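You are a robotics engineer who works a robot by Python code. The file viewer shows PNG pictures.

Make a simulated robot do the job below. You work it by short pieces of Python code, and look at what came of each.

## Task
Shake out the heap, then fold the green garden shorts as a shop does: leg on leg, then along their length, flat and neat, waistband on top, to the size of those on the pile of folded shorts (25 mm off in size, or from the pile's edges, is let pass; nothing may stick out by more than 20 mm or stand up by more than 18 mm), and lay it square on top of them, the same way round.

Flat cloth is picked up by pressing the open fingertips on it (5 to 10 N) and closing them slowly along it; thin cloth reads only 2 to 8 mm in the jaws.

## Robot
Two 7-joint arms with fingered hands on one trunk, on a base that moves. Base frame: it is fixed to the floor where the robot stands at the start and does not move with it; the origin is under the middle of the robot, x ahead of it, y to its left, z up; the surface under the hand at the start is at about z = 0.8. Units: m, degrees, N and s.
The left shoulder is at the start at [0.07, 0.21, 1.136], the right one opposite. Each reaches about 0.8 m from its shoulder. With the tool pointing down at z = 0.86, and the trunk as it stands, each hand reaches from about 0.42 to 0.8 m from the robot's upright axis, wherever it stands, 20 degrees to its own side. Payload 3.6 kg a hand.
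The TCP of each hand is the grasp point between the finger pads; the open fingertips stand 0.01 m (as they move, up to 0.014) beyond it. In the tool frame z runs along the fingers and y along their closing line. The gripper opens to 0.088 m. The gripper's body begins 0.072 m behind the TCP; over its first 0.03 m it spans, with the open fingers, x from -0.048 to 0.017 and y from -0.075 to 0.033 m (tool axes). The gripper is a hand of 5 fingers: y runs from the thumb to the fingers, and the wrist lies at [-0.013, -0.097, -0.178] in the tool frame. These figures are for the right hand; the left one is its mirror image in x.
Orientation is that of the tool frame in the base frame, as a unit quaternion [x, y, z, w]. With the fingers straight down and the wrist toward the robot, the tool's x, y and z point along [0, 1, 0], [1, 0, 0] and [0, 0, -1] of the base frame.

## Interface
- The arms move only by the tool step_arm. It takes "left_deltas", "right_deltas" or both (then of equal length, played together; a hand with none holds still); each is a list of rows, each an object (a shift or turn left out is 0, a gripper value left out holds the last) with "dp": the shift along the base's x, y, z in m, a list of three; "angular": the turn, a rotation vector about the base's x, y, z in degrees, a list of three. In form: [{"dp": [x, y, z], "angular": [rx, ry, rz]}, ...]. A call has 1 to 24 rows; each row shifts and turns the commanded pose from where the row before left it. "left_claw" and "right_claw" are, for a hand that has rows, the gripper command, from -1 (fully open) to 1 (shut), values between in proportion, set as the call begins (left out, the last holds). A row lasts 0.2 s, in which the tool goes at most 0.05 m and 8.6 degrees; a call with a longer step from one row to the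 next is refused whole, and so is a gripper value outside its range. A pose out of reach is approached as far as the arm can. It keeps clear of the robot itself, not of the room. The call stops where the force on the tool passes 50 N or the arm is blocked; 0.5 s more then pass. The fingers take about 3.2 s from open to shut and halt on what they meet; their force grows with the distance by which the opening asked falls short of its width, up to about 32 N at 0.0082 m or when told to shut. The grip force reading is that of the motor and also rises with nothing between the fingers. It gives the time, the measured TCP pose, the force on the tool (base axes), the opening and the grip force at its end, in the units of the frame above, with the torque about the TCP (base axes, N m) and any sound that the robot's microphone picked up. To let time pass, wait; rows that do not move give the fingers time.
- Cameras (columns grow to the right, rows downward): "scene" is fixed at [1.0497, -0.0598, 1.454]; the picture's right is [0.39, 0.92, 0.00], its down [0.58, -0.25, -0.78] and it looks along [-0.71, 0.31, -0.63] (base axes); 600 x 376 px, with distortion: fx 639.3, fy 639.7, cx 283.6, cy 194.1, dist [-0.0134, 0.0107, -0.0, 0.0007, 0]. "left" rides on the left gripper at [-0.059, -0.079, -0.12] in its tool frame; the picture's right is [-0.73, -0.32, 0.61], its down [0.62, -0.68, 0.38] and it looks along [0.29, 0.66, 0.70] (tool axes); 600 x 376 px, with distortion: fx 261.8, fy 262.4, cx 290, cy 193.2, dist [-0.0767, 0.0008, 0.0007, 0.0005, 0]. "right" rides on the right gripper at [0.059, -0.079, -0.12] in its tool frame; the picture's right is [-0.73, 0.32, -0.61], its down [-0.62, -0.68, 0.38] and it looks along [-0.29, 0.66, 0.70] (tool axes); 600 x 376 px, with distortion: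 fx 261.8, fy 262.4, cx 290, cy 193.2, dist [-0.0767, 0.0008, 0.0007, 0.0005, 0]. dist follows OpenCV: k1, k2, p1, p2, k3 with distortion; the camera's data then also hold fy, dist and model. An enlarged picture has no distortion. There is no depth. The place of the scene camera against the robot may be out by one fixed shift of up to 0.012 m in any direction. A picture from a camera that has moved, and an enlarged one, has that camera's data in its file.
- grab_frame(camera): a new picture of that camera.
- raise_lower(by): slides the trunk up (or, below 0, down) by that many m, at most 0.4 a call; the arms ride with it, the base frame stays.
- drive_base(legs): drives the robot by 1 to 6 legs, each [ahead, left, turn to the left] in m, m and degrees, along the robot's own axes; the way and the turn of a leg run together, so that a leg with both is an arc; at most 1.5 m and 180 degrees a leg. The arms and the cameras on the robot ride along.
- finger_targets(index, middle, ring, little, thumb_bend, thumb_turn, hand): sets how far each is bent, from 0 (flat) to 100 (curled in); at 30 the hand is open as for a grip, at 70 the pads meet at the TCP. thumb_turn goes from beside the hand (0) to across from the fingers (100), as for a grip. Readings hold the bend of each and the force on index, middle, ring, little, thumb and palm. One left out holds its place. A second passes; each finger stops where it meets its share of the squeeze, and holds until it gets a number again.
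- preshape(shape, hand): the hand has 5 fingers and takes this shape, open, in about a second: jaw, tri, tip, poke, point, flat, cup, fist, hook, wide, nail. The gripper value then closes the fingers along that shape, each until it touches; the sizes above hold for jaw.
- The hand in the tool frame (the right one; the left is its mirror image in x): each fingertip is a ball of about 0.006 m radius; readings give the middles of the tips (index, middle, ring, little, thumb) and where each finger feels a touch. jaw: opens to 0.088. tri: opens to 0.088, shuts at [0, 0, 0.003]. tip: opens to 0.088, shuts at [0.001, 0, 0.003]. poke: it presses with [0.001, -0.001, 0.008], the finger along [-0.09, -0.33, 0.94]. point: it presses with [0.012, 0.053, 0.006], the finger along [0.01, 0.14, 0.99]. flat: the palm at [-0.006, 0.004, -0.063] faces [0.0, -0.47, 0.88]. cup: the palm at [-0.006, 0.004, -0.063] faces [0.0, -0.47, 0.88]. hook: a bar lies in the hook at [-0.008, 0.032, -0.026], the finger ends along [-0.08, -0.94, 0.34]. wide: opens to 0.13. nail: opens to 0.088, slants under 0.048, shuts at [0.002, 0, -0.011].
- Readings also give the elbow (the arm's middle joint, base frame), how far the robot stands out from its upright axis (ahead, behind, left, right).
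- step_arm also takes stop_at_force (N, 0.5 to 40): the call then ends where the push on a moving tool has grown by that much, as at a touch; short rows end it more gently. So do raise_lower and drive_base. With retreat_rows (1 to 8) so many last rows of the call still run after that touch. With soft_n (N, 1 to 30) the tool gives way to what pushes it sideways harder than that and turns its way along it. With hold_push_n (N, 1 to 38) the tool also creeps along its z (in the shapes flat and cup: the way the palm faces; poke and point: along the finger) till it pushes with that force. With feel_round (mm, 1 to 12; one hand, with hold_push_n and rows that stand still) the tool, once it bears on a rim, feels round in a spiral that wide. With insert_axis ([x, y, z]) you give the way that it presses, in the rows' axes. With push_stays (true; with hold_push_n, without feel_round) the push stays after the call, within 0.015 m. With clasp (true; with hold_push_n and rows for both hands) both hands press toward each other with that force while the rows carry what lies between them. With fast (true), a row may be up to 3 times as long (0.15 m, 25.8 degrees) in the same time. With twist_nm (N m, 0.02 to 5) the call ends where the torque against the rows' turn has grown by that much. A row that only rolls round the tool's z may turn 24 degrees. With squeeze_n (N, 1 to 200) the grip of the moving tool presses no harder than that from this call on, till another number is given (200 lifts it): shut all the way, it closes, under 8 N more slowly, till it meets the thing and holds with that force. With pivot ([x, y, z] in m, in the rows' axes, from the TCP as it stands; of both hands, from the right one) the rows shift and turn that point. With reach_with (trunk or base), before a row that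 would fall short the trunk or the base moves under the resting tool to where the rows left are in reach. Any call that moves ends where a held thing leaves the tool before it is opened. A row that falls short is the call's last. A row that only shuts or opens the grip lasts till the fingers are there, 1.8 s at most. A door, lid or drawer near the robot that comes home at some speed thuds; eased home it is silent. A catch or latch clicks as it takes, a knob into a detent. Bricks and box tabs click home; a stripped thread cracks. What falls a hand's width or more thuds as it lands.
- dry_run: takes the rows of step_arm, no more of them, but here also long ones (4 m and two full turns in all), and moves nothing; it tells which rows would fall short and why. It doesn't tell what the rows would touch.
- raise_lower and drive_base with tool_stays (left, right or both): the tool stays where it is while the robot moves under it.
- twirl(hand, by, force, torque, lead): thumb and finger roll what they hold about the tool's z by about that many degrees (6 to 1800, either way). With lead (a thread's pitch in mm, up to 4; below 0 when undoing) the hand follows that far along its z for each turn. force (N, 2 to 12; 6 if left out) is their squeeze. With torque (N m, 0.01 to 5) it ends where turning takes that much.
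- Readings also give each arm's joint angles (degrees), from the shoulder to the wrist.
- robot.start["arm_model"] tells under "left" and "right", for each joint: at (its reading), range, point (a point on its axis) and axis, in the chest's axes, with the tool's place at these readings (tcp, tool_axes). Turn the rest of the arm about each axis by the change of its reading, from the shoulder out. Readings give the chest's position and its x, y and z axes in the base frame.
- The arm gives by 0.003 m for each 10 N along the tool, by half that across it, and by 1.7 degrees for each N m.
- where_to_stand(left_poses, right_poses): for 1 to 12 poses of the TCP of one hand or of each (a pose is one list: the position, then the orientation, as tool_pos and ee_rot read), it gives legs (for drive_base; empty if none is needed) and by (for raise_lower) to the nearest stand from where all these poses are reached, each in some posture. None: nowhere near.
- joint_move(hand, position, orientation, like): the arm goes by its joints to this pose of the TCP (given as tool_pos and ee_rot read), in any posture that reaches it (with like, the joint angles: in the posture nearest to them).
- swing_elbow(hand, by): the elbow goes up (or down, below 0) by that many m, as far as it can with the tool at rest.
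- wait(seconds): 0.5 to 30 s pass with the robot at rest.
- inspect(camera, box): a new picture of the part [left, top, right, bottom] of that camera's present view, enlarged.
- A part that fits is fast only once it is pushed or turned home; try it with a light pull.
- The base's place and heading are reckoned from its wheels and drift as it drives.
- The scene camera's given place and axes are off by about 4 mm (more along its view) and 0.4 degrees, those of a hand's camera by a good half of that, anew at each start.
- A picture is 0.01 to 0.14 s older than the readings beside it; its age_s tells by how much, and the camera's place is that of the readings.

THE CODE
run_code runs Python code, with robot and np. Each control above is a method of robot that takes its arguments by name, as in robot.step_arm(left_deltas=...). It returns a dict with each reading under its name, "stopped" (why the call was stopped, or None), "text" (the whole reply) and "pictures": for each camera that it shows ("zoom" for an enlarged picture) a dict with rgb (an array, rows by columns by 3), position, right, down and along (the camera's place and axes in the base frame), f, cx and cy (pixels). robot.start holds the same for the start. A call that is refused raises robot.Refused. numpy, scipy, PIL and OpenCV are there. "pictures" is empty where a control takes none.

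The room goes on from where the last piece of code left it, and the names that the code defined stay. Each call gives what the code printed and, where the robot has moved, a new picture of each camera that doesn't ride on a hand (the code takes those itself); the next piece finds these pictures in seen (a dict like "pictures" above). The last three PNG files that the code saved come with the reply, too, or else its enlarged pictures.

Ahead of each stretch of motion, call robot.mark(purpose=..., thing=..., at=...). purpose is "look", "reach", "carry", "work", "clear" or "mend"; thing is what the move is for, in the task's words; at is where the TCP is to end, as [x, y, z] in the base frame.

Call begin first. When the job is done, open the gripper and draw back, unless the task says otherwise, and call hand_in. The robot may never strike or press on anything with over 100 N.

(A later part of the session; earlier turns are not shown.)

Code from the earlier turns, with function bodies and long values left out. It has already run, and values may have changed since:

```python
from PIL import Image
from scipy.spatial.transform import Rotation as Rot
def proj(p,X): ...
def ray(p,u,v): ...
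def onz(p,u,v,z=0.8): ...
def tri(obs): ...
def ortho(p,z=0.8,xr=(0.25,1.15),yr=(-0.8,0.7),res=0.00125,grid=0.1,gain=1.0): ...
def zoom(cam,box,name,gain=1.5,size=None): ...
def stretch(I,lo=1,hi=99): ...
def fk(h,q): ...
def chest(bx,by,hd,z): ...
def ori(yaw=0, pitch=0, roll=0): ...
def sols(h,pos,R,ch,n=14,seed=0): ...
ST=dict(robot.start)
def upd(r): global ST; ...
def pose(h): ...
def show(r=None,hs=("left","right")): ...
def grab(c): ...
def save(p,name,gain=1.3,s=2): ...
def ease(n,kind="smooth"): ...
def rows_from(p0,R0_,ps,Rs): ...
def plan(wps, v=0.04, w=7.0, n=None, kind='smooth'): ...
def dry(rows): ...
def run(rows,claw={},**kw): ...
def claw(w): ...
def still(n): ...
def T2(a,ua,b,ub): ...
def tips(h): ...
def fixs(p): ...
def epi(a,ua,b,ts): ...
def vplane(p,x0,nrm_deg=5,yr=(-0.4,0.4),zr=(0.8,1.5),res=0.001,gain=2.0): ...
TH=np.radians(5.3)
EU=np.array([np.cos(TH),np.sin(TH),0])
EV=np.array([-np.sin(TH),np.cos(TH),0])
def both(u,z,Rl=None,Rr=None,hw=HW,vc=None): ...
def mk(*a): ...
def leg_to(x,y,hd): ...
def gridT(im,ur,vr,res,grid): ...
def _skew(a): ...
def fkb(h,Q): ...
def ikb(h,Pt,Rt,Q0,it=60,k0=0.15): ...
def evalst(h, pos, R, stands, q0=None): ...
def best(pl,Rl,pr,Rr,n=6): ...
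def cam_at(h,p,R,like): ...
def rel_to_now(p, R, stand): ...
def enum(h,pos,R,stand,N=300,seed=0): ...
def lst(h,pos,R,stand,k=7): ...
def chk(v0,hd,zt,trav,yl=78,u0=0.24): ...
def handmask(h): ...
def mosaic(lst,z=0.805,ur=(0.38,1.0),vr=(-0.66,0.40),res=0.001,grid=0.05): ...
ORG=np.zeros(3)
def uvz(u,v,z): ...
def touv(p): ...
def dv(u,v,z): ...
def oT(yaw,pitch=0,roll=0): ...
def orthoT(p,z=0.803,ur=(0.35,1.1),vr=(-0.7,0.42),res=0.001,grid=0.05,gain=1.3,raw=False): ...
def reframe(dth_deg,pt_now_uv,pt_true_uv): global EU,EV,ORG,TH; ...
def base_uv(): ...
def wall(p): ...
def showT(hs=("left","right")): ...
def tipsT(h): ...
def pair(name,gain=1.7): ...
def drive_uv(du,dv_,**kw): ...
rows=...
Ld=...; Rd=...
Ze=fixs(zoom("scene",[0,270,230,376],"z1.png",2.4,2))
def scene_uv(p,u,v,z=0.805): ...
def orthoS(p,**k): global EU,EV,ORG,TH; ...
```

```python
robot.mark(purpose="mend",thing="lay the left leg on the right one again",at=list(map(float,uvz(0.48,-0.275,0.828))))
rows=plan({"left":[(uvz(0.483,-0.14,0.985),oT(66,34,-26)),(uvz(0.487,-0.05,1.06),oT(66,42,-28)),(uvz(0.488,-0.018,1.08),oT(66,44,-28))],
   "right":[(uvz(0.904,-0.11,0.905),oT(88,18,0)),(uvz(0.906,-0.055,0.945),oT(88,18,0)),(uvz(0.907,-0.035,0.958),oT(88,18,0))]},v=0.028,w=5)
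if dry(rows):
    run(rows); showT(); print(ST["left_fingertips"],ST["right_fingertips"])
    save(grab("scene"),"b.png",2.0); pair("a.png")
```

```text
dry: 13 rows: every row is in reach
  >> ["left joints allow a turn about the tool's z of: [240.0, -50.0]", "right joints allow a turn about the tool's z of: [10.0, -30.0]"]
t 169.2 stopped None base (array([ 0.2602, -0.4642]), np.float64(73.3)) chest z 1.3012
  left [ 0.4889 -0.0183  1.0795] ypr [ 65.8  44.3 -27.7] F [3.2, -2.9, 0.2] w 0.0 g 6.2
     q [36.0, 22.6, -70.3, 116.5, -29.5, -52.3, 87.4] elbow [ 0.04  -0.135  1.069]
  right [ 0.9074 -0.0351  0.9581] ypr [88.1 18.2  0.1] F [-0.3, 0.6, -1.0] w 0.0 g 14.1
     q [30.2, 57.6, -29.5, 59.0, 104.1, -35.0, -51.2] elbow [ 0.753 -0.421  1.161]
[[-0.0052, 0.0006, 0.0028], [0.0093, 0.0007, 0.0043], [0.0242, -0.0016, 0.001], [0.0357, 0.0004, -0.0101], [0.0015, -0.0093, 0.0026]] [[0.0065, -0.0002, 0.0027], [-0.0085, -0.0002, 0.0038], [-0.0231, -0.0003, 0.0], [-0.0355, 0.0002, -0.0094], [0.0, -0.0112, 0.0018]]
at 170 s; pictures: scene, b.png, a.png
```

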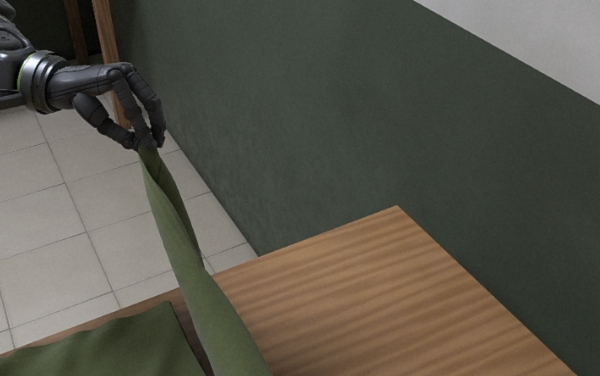

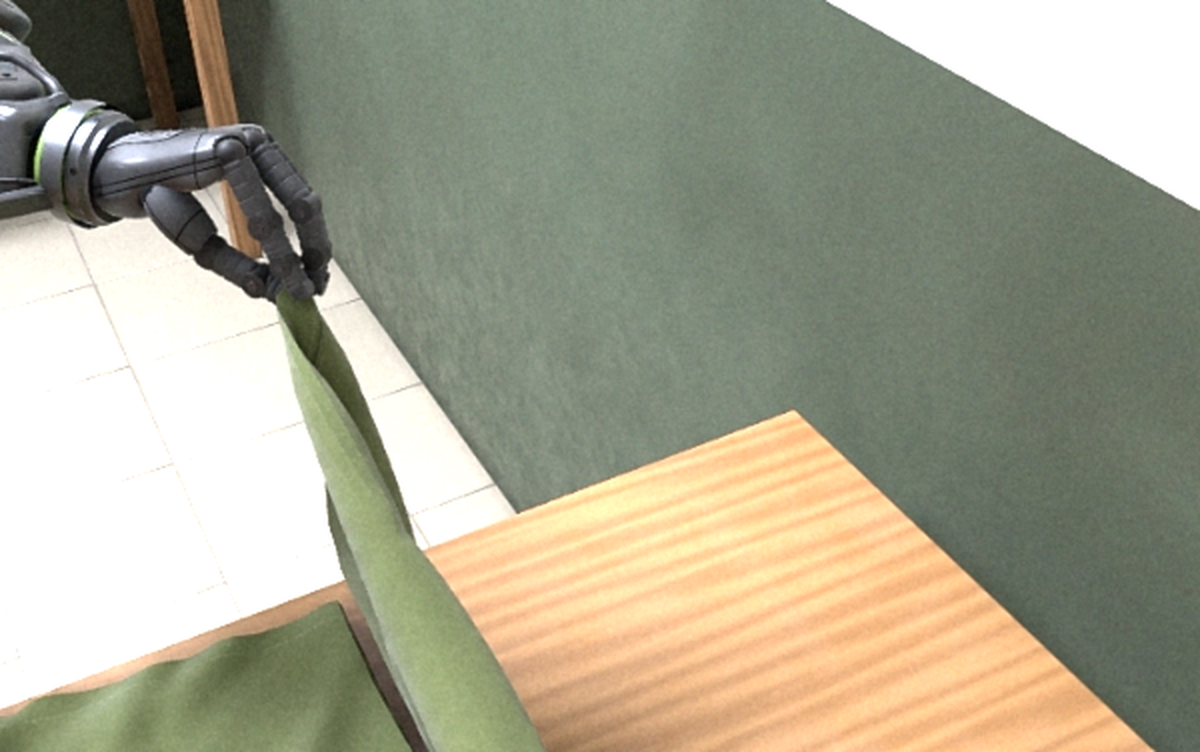

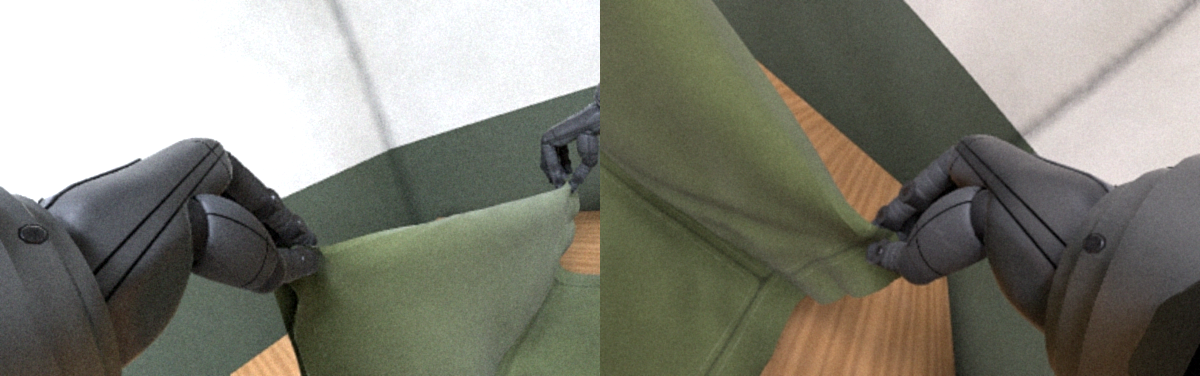

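```python
rows=plan({"left":[(uvz(0.487,-0.032,1.064),oT(66,43,-28)),(uvz(0.486,-0.062,1.04),oT(66,40,-27)),(uvz(0.484,-0.115,0.98),oT(66,35,-26))],
   "right":[(uvz(0.907,-0.04,0.948),oT(88,18,0)),(uvz(0.906,-0.058,0.93),oT(88,18,0)),(uvz(0.904,-0.088,0.90),oT(88,18,0))]},v=0.02,w=5)
if dry(rows):
    run(rows); showT()
    Ze=fixs(zoom("scene",[0,230,280,376],"z1.png",2.2,2))
    orthoS(Ze,z=0.812,ur=(0.40,0.66),vr=(-0.28,0.1),res=0.0004,grid=0.02,gain=2.2).save("a.png")
```

```text
dry: 9 rows: every row is in reach
  >> ["left joints allow a turn about the tool's z of: [200.0, -50.0]", "right joints allow a turn about the tool's z of: [10.0, -30.0]"]
t 173.0 stopped None base (array([ 0.2602, -0.4642]), np.float64(73.3)) chest z 1.301
  left [ 0.4831 -0.1152  0.9804] ypr [ 65.9  34.5 -26.1] F [2.2, -2.4, 1.2] w 0.0 g 6.2
     q [22.7, 19.2, -78.4, 115.4, -39.9, -59.0, 90.6] elbow [ 0.041 -0.196  1.028]
  right [ 0.9036 -0.0878  0.9002] ypr [88.2 17.8 -0.2] F [-0.3, 0.6, -1.1] w 0.0 g 14.1
     q [16.5, 57.7, -23.1, 60.1, 114.6, -31.1, -64.3] elbow [ 0.744 -0.456  1.142]
z1.png (377, 600, 3)
at 173 s; pictures: scene, z1.png, a.png
```

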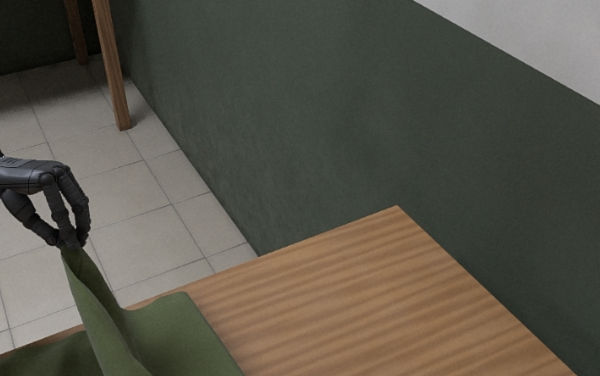

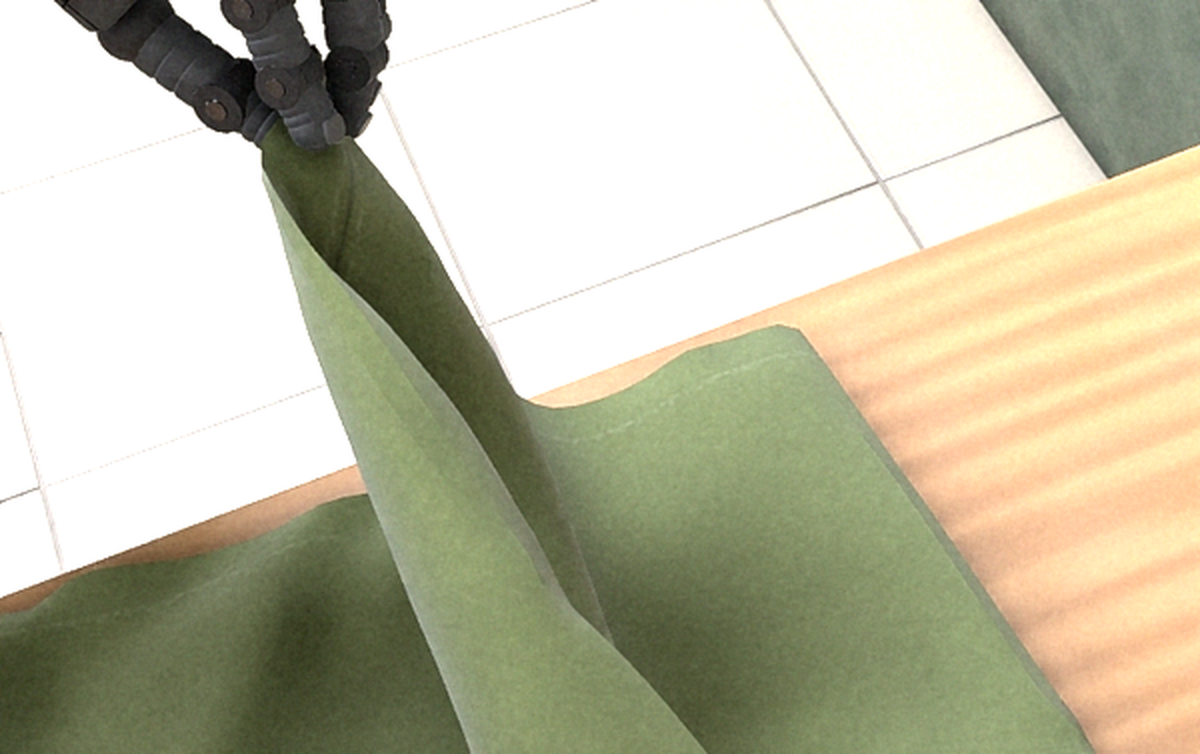

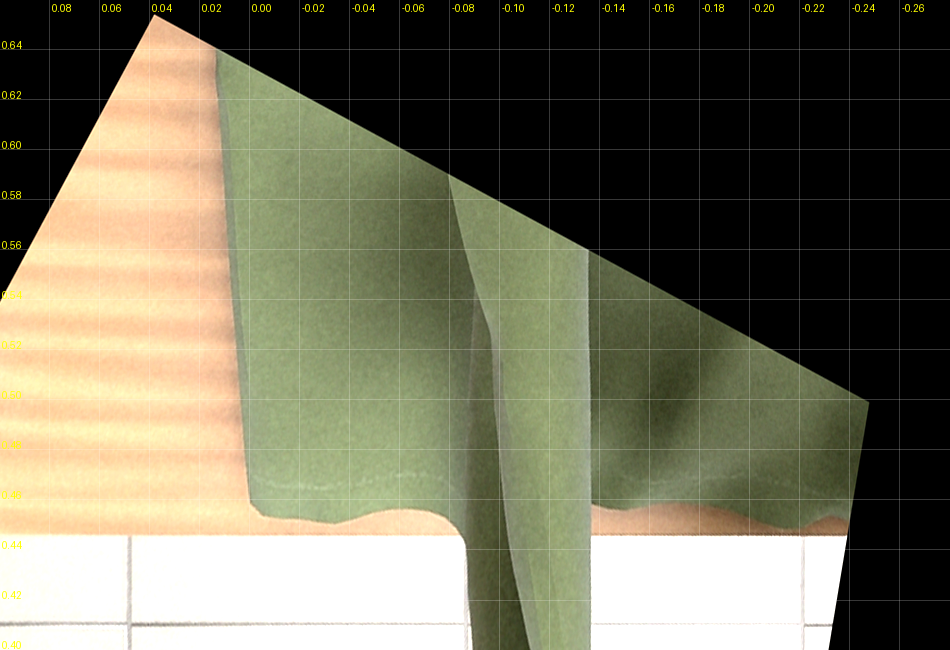

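```python
print("lower waist corner",[touv(onz(Rd,480/2,667/2,z)) for z in (0.805,0.812)],T2(Rd,(480,667),Ld,(1027,190)))
print("lower band seam",touv(onz(Rd,388/2,596/2,0.81)),"lower top edge",touv(onz(Rd,503/2,570/2,0.806)))
print("lower side",[touv(onz(Ld,u/2,v/2,0.808)).round(3) for u,v in [(690,750),(800,612),(912,435),(975,360)]])
rows=plan({"left":[(uvz(0.476,-0.19,0.905),oT(66,30,-24)),(uvz(0.468,-0.245,0.85),oT(68,28,-22))],
   "right":[(uvz(0.896,-0.15,0.862),oT(90,22,0)),(uvz(0.890,-0.183,0.838),oT(90,26,0))]},v=0.02,w=5)
if dry(rows):
    run(rows); showT()
    Ze=fixs(robot.inspect(camera="scene",box=[0,230,280,376])["pictures"]["zoom"])
    orthoS(Ze,z=0.812,ur=(0.40,0.66),vr=(-0.28,0.1),res=0.0004,grid=0.02,gain=2.2).save("c.png")
    Ld,Rd=grab("left"),grab("right"); save(Ld,"a.png",1.7); save(Rd,"b.png",1.7)
```

```text
lower waist corner [array([ 0.9182, -0.213 ,  0.805 ]), array([ 0.9145, -0.2171,  0.812 ])] (array([ 0.9315, -0.1102,  0.8057]), [array([-1.5,  4.1]), array([-1.6, -0.5])])
lower band seam [ 0.8806 -0.2116  0.81  ] lower top edge [ 0.9161 -0.1777  0.806 ]
lower side [array([ 0.457, -0.285,  0.808]), array([ 0.515, -0.282,  0.808]), array([ 0.615, -0.271,  0.808]), array([ 0.677, -0.272,  0.808])]
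dry: 11 rows: every row is in reach
  >> ["left joints allow a turn about the tool's z of: [150.0, -50.0]", "right joints allow a turn about the tool's z of: [60.0, -40.0]"]
t 175.8 stopped None base (array([ 0.2602, -0.4642]), np.float64(73.3)) chest z 1.3008
  left [ 0.4685 -0.2446  0.85  ] ypr [ 68.1  28.  -22.2] F [1.4, -1.7, 1.3] w 0.0 g 6.8
     q [5.8, 11.7, -88.6, 97.3, -61.8, -64.4, 105.2] elbow [ 0.054 -0.294  0.996]
  right [ 0.89   -0.1831  0.8378] ypr [89.7 25.8  0.2] F [0.2, 1.4, -1.2] w 0.0 g 14.5
     q [-5.7, 47.5, 3.5, 56.8, 130.2, -40.8, -96.6] elbow [ 0.7   -0.512  1.093]
at 176 s; pictures: scene, c.png, a.png, b.png
```

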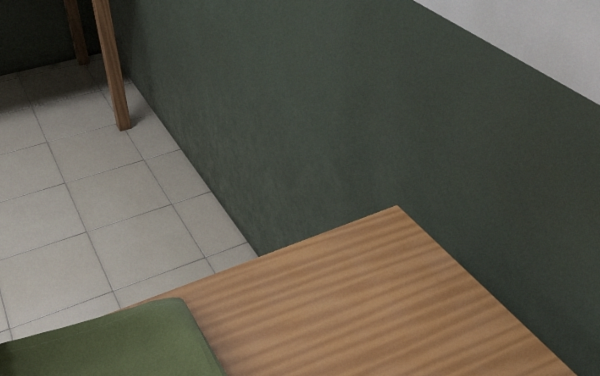

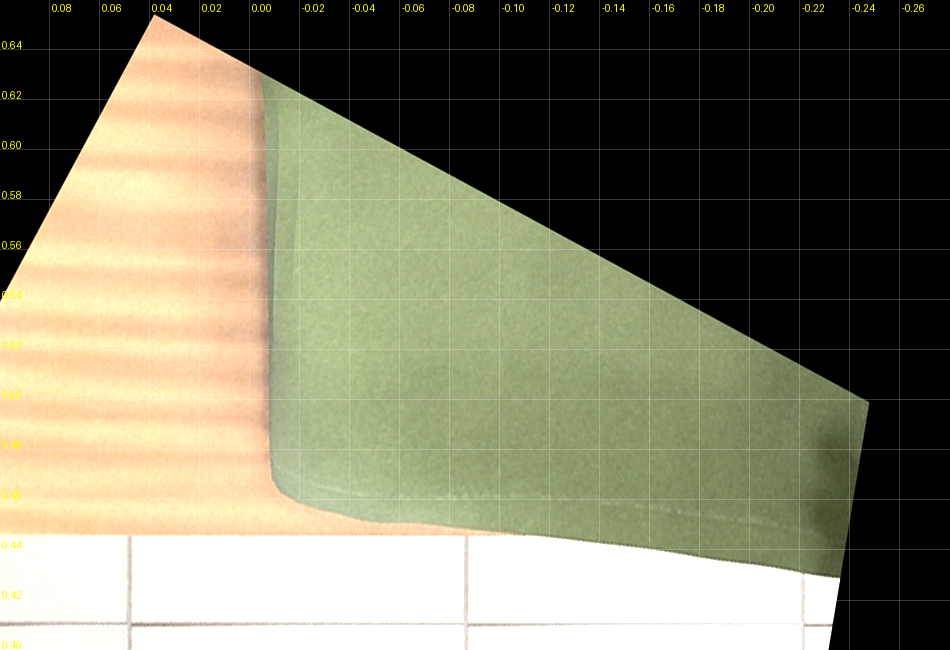

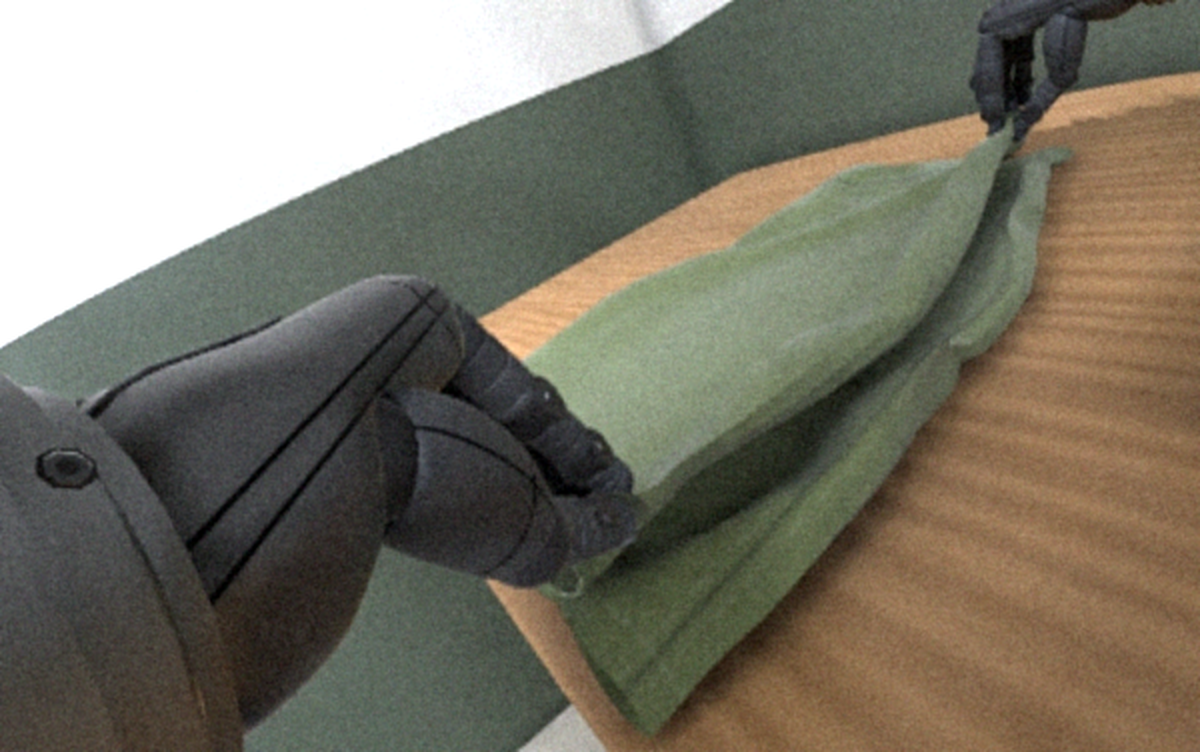

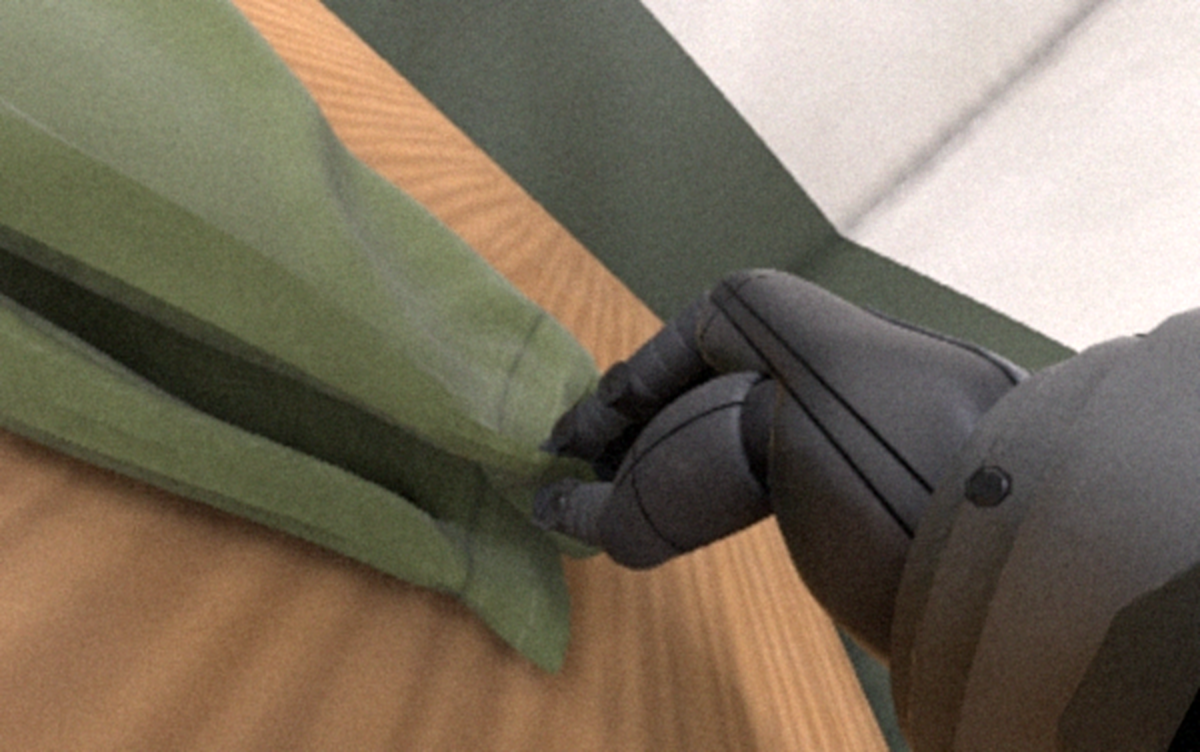

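```python
print("lower hem corner",touv(onz(Ld,655/2,738/2,0.806)),"lower waist",touv(onz(Rd,557/2,673/2,0.808)))
rows=plan({"left":[(uvz(0.471,-0.266,0.833),oT(70,28,-20)),(uvz(0.472,-0.276,0.824),oT(72,28,-16))],
   "right":[(uvz(0.892,-0.198,0.829),oT(90,28,0)),(uvz(0.893,-0.205,0.824),oT(90,30,0))]},v=0.01,w=4)
if dry(rows):
    run(rows); showT()
    Ze=fixs(robot.inspect(camera="scene",box=[0,230,280,376])["pictures"]["zoom"])
    orthoS(Ze,z=0.812,ur=(0.40,0.66),vr=(-0.28,0.1),res=0.0004,grid=0.02,gain=2.2).save("c.png")
    Ld,Rd=grab("left"),grab("right"); save(Ld,"a.png",1.7); save(Rd,"b.png",1.7)
```

```text
lower hem corner [ 0.4398 -0.2833  0.806 ] lower waist [ 0.9156 -0.2159  0.808 ]
dry: 6 rows: every row is in reach
  >> ["left joints allow a turn about the tool's z of: [150.0, -30.0]", "right joints allow a turn about the tool's z of: [70.0, -30.0]"]
t 178.2 stopped None base (array([ 0.2602, -0.4642]), np.float64(73.3)) chest z 1.3002
  left [ 0.4713 -0.2761  0.8244] ypr [ 72.1  28.2 -15.7] F [1.9, -1.1, 1.4] w 0.0 g 6.3
     q [-3.6, 3.3, -84.8, 86.3, -71.4, -69.1, 104.3] elbow [ 0.083 -0.354  0.993]
  right [ 0.8935 -0.205   0.8242] ypr [90.  30.2 -0.2] F [0.1, 1.8, -1.3] w 0.0 g 13.9
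     q [-5.3, 43.5, 9.3, 49.5, 133.5, -48.3, -106.9] elbow [ 0.687 -0.509  1.079]
at 178 s; pictures: scene, c.png, a.png, b.png
```

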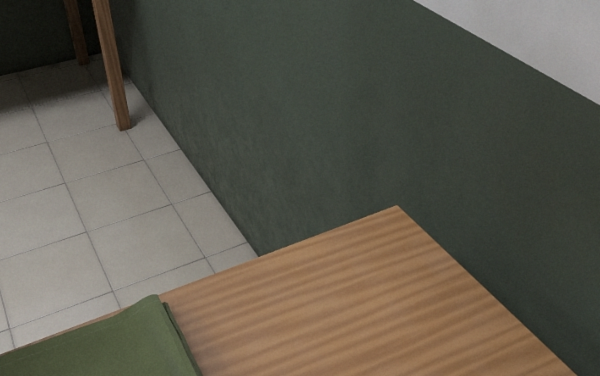

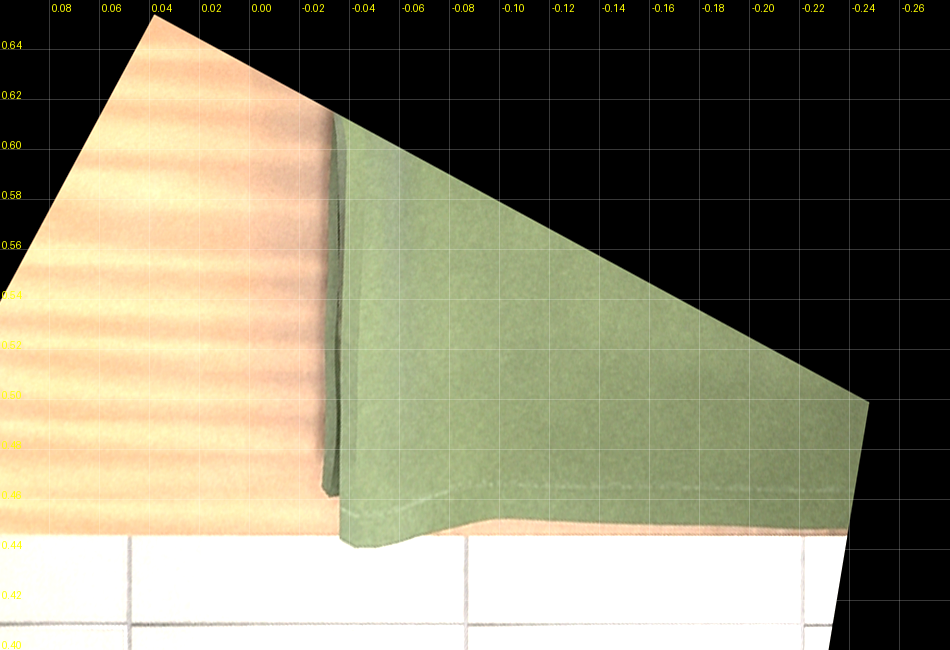

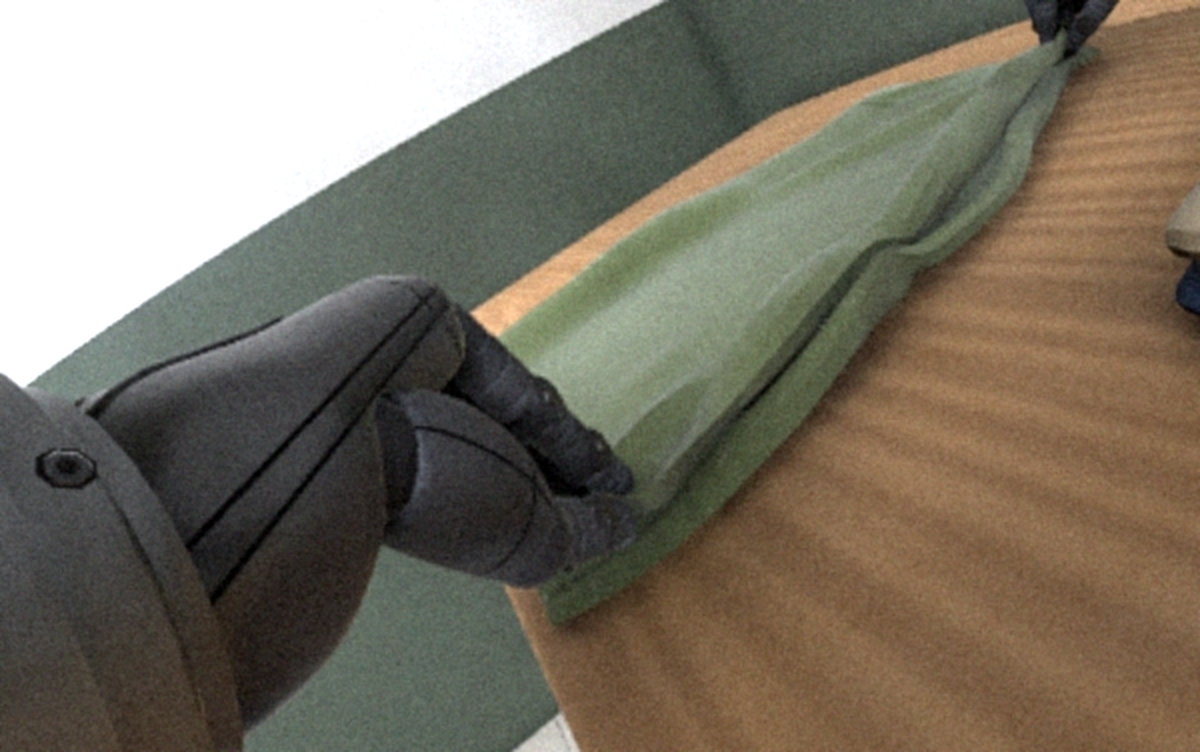

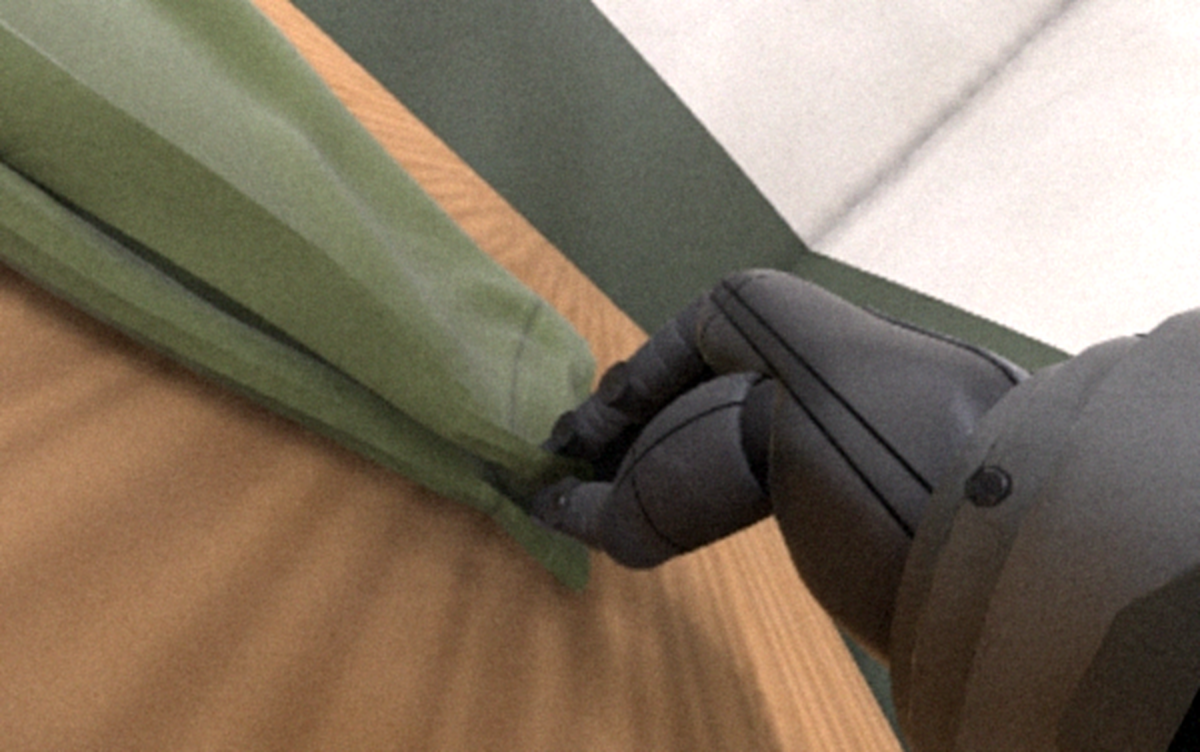

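```python
robot.mark(purpose="clear",thing="green garden shorts, leg on leg",at=list(map(float,uvz(0.893,-0.24,0.89))))
seq=[(0,0,0.001),(0,0,0.002),(0,-0.001,0.002),(0,-0.003,0.002),(0,-0.006,0.003),(0,-0.008,0.008),(0,-0.008,0.018),(0,-0.005,0.025)]
rw=[{"dp":list(map(float,dv(*s)))} for s in seq]
run({"left":rw,"right":rw},{"left":claw(0.036),"right":claw(0.036)}); showT()
Ld,Rd=grab("left"),grab("right"); save(Ld,"a.png",1.7); save(Rd,"b.png",1.7)
mosaic([(Ld,"left",1.5),(Rd,"right",1.5)],z=0.81,ur=(0.38,1.0),vr=(-0.45,0.1),res=0.0007).save("c.png")
```

```text
>> ["left joints allow a turn about the tool's z of: [200.0, -20.0]", "right joints allow a turn about the tool's z of: [70.0, -60.0]"]
t 180.6 stopped None base (array([ 0.2602, -0.4642]), np.float64(73.3)) chest z 1.3002
  left [ 0.4709 -0.3067  0.8844] ypr [ 72.   28.2 -15.6] F [1.3, -1.7, 0.9] w 0.0349 g 0.1
     q [-13.8, 2.7, -80.8, 97.9, -76.9, -68.4, 91.9] elbow [ 0.071 -0.404  1.   ]
  right [ 0.8928 -0.2367  0.8854] ypr [90.  30.2 -0.2] F [0.5, 1.0, -1.3] w 0.0366 g 0.0
     q [-24.5, 50.4, 17.1, 69.3, 139.4, -41.8, -99.1] elbow [ 0.696 -0.575  1.117]
at 181 s; pictures: scene, a.png, b.png, c.png
```

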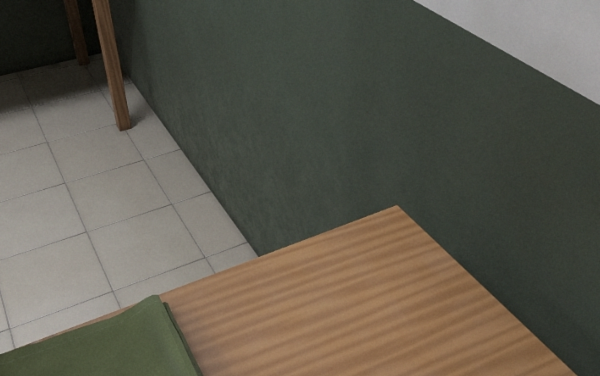

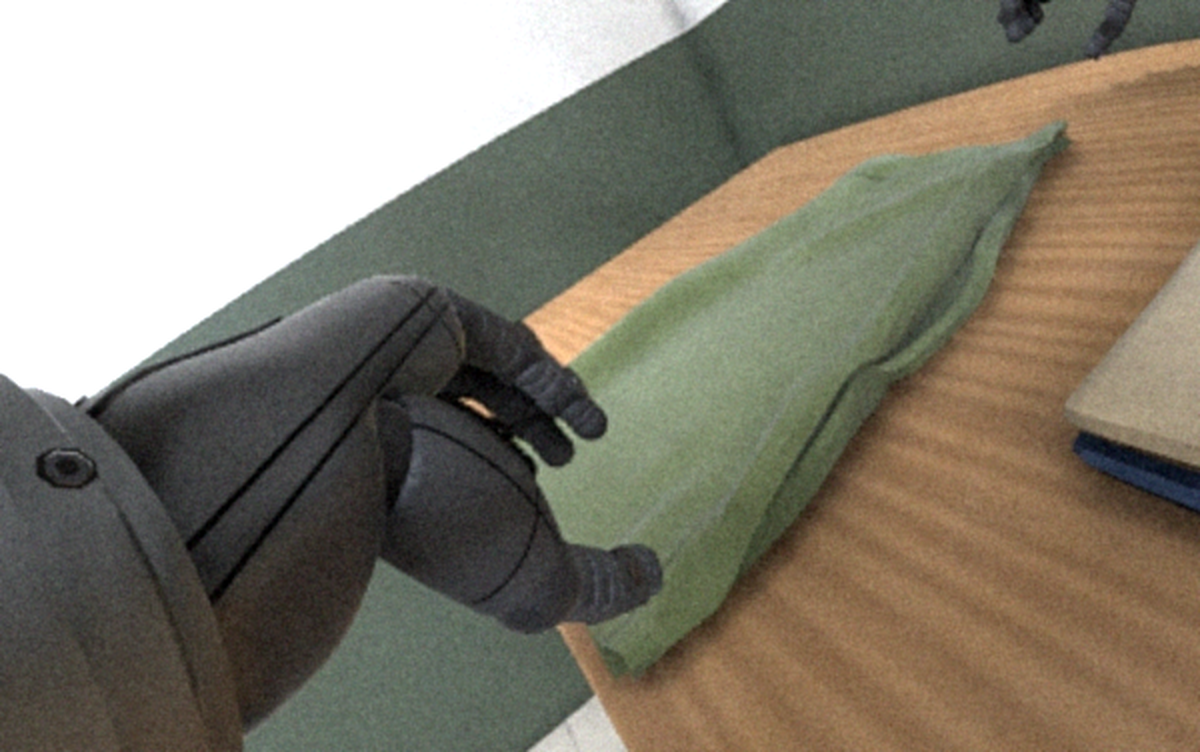

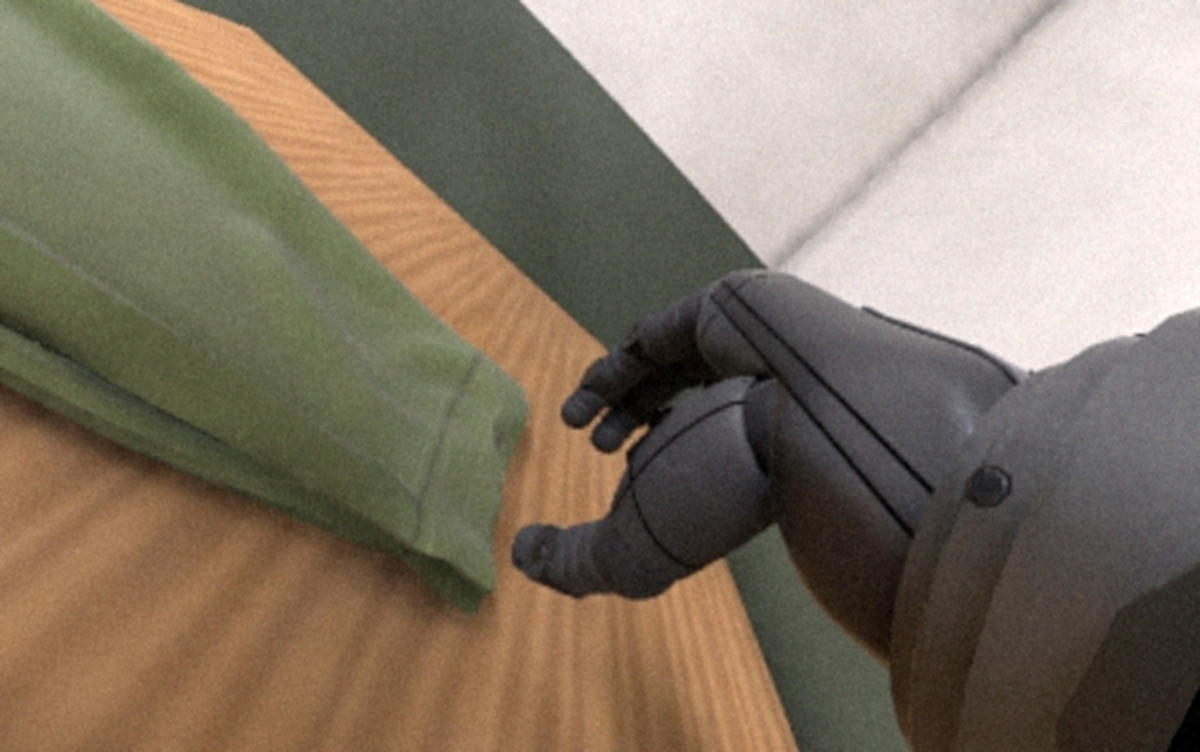

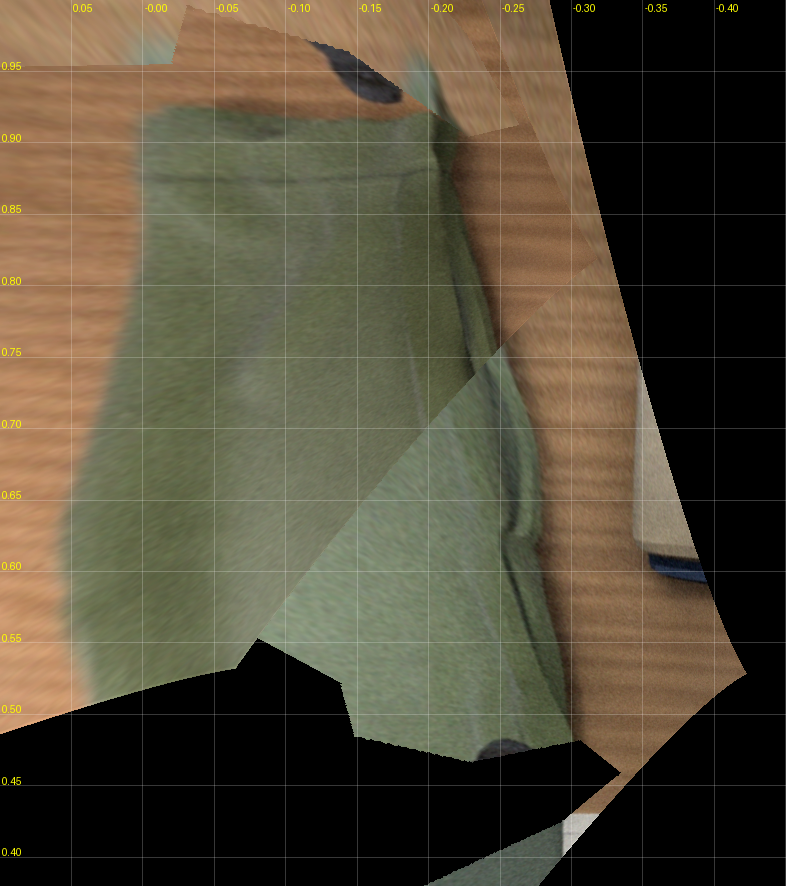

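```python
def rel_to_now(p,R,stand):
    c1=uvz(stand[0],stand[1],0); R1=Rot.from_euler("z",stand[2]+np.degrees(TH),degrees=True).as_matrix()
    b=ST["robot x, y, heading"]; c0=np.array([b[0],b[1],0]); R0b=Rot.from_euler("z",b[2],degrees=True).as_matrix()
    M=R0b@R1.T
    return c0+M@(p-c1),M@R
def leg_arc(stand):
    bx,by,bh=ST["robot x, y, heading"]; t=uvz(stand[0],stand[1],0); D=np.radians(stand[2]+np.degrees(TH)-bh); a=np.radians(bh)
    d=np.array([[np.cos(a),np.sin(a)],[-np.sin(a),np.cos(a)]])@np.array([t[0]-bx,t[1]-by])
    V=np.eye(2) if abs(D)<1e-4 else np.array([[np.sin(D),-(1-np.cos(D))],[1-np.cos(D),np.sin(D)]])/D
    x=np.linalg.solve(V,d); return [float(x[0]),float(x[1]),float(np.degrees(D))]
STAND2=(0.10,-0.155,0)
tl=rel_to_now(uvz(0.58,-0.02,1.04),oT(-5,0,0),STAND2); tr=rel_to_now(uvz(0.58,-0.29,1.04),oT(5,0,0),STAND2)
gl=rel_to_now(uvz(0.648,-0.06,0.812),oT(-8,0,0),STAND2); gr=rel_to_now(uvz(0.648,-0.25,0.812),oT(8,0,0),STAND2)
print(touv(tl[0]),touv(tr[0]),leg_arc(STAND2))
W={"left":[(uvz(0.44,-0.2,0.97),oT(70,15,-8)),tl],"right":[(uvz(0.78,-0.15,0.97),oT(84,15,0)),tr]}
dry(plan(W,v=0.045)); dry(plan({"left":W["left"]+[gl],"right":W["right"]+[gr]},v=0.045))
```

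```text
[0.2688 0.0343 1.04  ] [ 0.5275 -0.0432  1.04  ] [0.06003684557323356, 0.3683203904073122, -73.30000000000001]
dry: 13 rows: left hand would fall short: row 7, 8, 9, 10, 11, 12, 13 (row 7: the arm would meet the robot's body; short by 0.011 m and 1.0 degrees; another posture of the arm reaches the last pose; with reach_with the robot looks for a place from which the rows are in reach)
dry: 23 rows: left hand would fall short: row 9, 10, 11, 12, 13, 14, 15 (row 9: the arm would meet the robot's body; short by 0.023 m and 1.0 degrees; another posture of the arm reaches the last pose; with reach_with the robot looks for a place from which the rows are in reach)
at 181 s; pictures: scene
```

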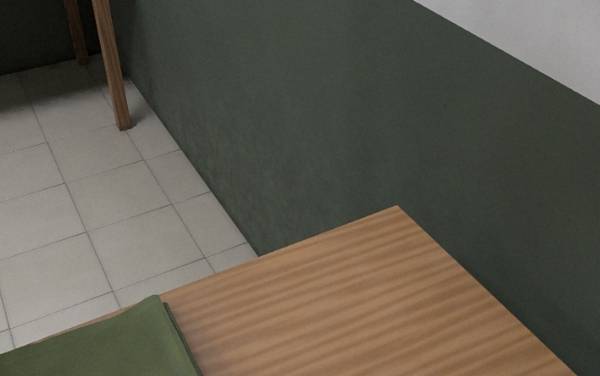

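```python
for zz,pit,mid in [(1.04,15,(uvz(0.40,-0.12,0.95),oT(68,28,-15))),(1.0,10,(uvz(0.40,-0.08,0.93),oT(65,22,-18))),(1.04,20,(uvz(0.38,-0.1,0.97),oT(60,32,-18))),(0.98,5,(uvz(0.36,-0.08,0.9),oT(66,20,-15)))]:
    tl=rel_to_now(uvz(0.60,-0.02,zz),oT(-8,pit,-8),STAND2); tr=rel_to_now(uvz(0.60,-0.29,zz),oT(8,pit,8),STAND2)
    W={"left":[mid,tl],"right":[(uvz(0.78,-0.15,0.96),oT(84,20,0)),tr]}
    print(zz,pit); dry(plan({"left":W["left"]+[gl],"right":W["right"]+[gr]},v=0.045))
```

```text
1.04 15
dry: 24 rows: every row is in reach
1.0 10
dry: 23 rows: every row is in reach
1.04 20
dry: 25 rows: every row is in reach
0.98 5
dry: 22 rows: every row is in reach
at 181 s; pictures: scene
```

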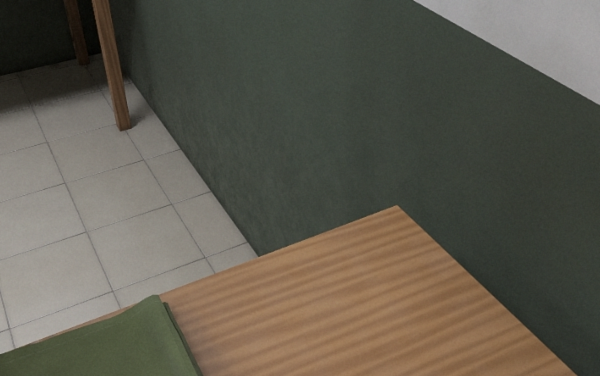

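```python
import inspect as _i
showT()
print(base_uv())
```

```text
t 180.6 stopped None base (array([ 0.2602, -0.4642]), np.float64(73.3)) chest z 1.3002
  left [ 0.4709 -0.3067  0.8844] ypr [ 72.   28.2 -15.6] F [1.3, -1.7, 0.9] w 0.0349 g 0.1
     q [-13.8, 2.7, -80.8, 97.9, -76.9, -68.4, 91.9] elbow [ 0.071 -0.404  1.   ]
  right [ 0.8928 -0.2367  0.8854] ypr [90.  30.2 -0.2] F [0.5, 1.0, -1.3] w 0.0366 g 0.0
     q [-24.5, 50.4, 17.1, 69.3, 139.4, -41.8, -99.1] elbow [ 0.696 -0.575  1.117]
(array([ 0.2602, -0.4642]), np.float64(73.3))
at 181 s; pictures: none, as the robot has not moved
```

```python
STAND2=(0.10,-0.155,0)
print([ (k,ST[k]) for k in ST if "stands" in k])
tl=rel_to_now(uvz(0.60,-0.02,1.04),oT(-8,15,-8),STAND2); tr=rel_to_now(uvz(0.60,-0.29,1.04),oT(8,15,8),STAND2)
W={"left":[(uvz(0.40,-0.12,0.95),oT(68,28,-15)),tl],"right":[(uvz(0.78,-0.15,0.96),oT(84,20,0)),tr]}
rows=plan(W,v=0.045)
print(touv(tl[0]),touv(tr[0]),leg_arc(STAND2))
if dry(rows):
    robot.mark(purpose="reach",thing="green garden shorts, fold line for the length fold",at=[float(x) for x in uvz(0.648,-0.25,0.812)])
    run(rows,{"left":claw(0.066),"right":claw(0.066)})
    showT()
    r=upd(robot.drive_base(legs=[leg_arc(STAND2)]))
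    print(r["stopped"]); showT()
    a,b=pair("p.png")
```

```text
[('stands out', [0.44, 0.27, 0.27, 0.65])]
[0.2746 0.0535 1.04  ] [ 0.5332 -0.0241  1.04  ] [0.06003684557323356, 0.3683203904073122, -73.30000000000001]
dry: 13 rows: every row is in reach
  >> ["left joints allow a turn about the tool's z of: [230.0, -10.0]", "right joints allow a turn about the tool's z of: [10.0, -230.0]"]
t 185.0 stopped None base (array([ 0.2602, -0.4642]), np.float64(73.3)) chest z 1.3007
  left [0.2751 0.0531 1.0401] ypr [65.3 15.  -8.3] F [0.4, -1.1, 0.6] w 0.0666 g 0.0
     q [26.8, 45.1, -41.1, 127.6, 20.4, -68.4, 52.3] elbow [-0.082 -0.157  1.105]
  right [ 0.5335 -0.023   1.0396] ypr [81.5 14.8  8. ] F [0.3, 0.3, -0.6] w 0.065 g 0.1
     q [13.2, 26.9, -20.2, 127.3, 18.2, -75.8, 29.1] elbow [ 0.63  -0.407  1.036]
None
t 188.4 stopped None base (array([ 0.0949, -0.1522]), np.float64(0.3)) chest z 1.3007
  left [ 0.591  -0.019   1.0395] ypr [-7.8 15.  -8.3] F [-1.2, -0.9, 0.9] w 0.0666 g 0.1
     q [26.8, 45.2, -41.1, 127.6, 20.4, -68.4, 52.3] elbow [0.284 0.261 1.106]
  right [ 0.5932 -0.289   1.0392] ypr [ 8.5 14.7  7.9] F [0.4, 0.2, -0.6] w 0.065 g 0.0
     q [13.0, 27.0, -20.2, 127.4, 18.2, -75.7, 29.1] elbow [ 0.254 -0.494  1.036]
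at 188 s; pictures: scene, p.png
```

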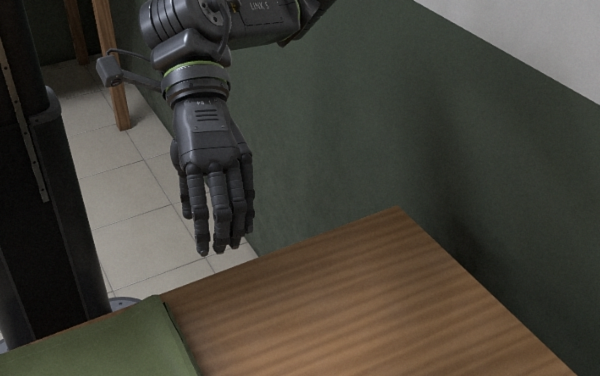

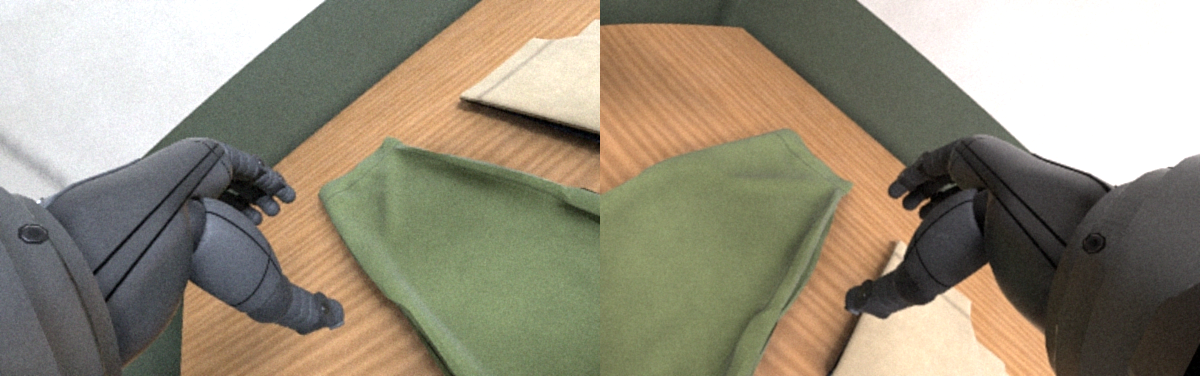

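```python
s=grab("scene")
ia=orthoT(a,0.803,(0.38,1.25),(-0.75,0.42),res=0.0013,gain=1.6); ib=orthoT(b,0.803,(0.38,1.25),(-0.75,0.42),res=0.0013,gain=1.6)
def toI(x): return x if isinstance(x,Image.Image) else Image.fromarray(x)
toI(ia).save("oa.png"); toI(ib).save("ob.png")
```

```text
at 188 s; pictures: oa.png, ob.png
```

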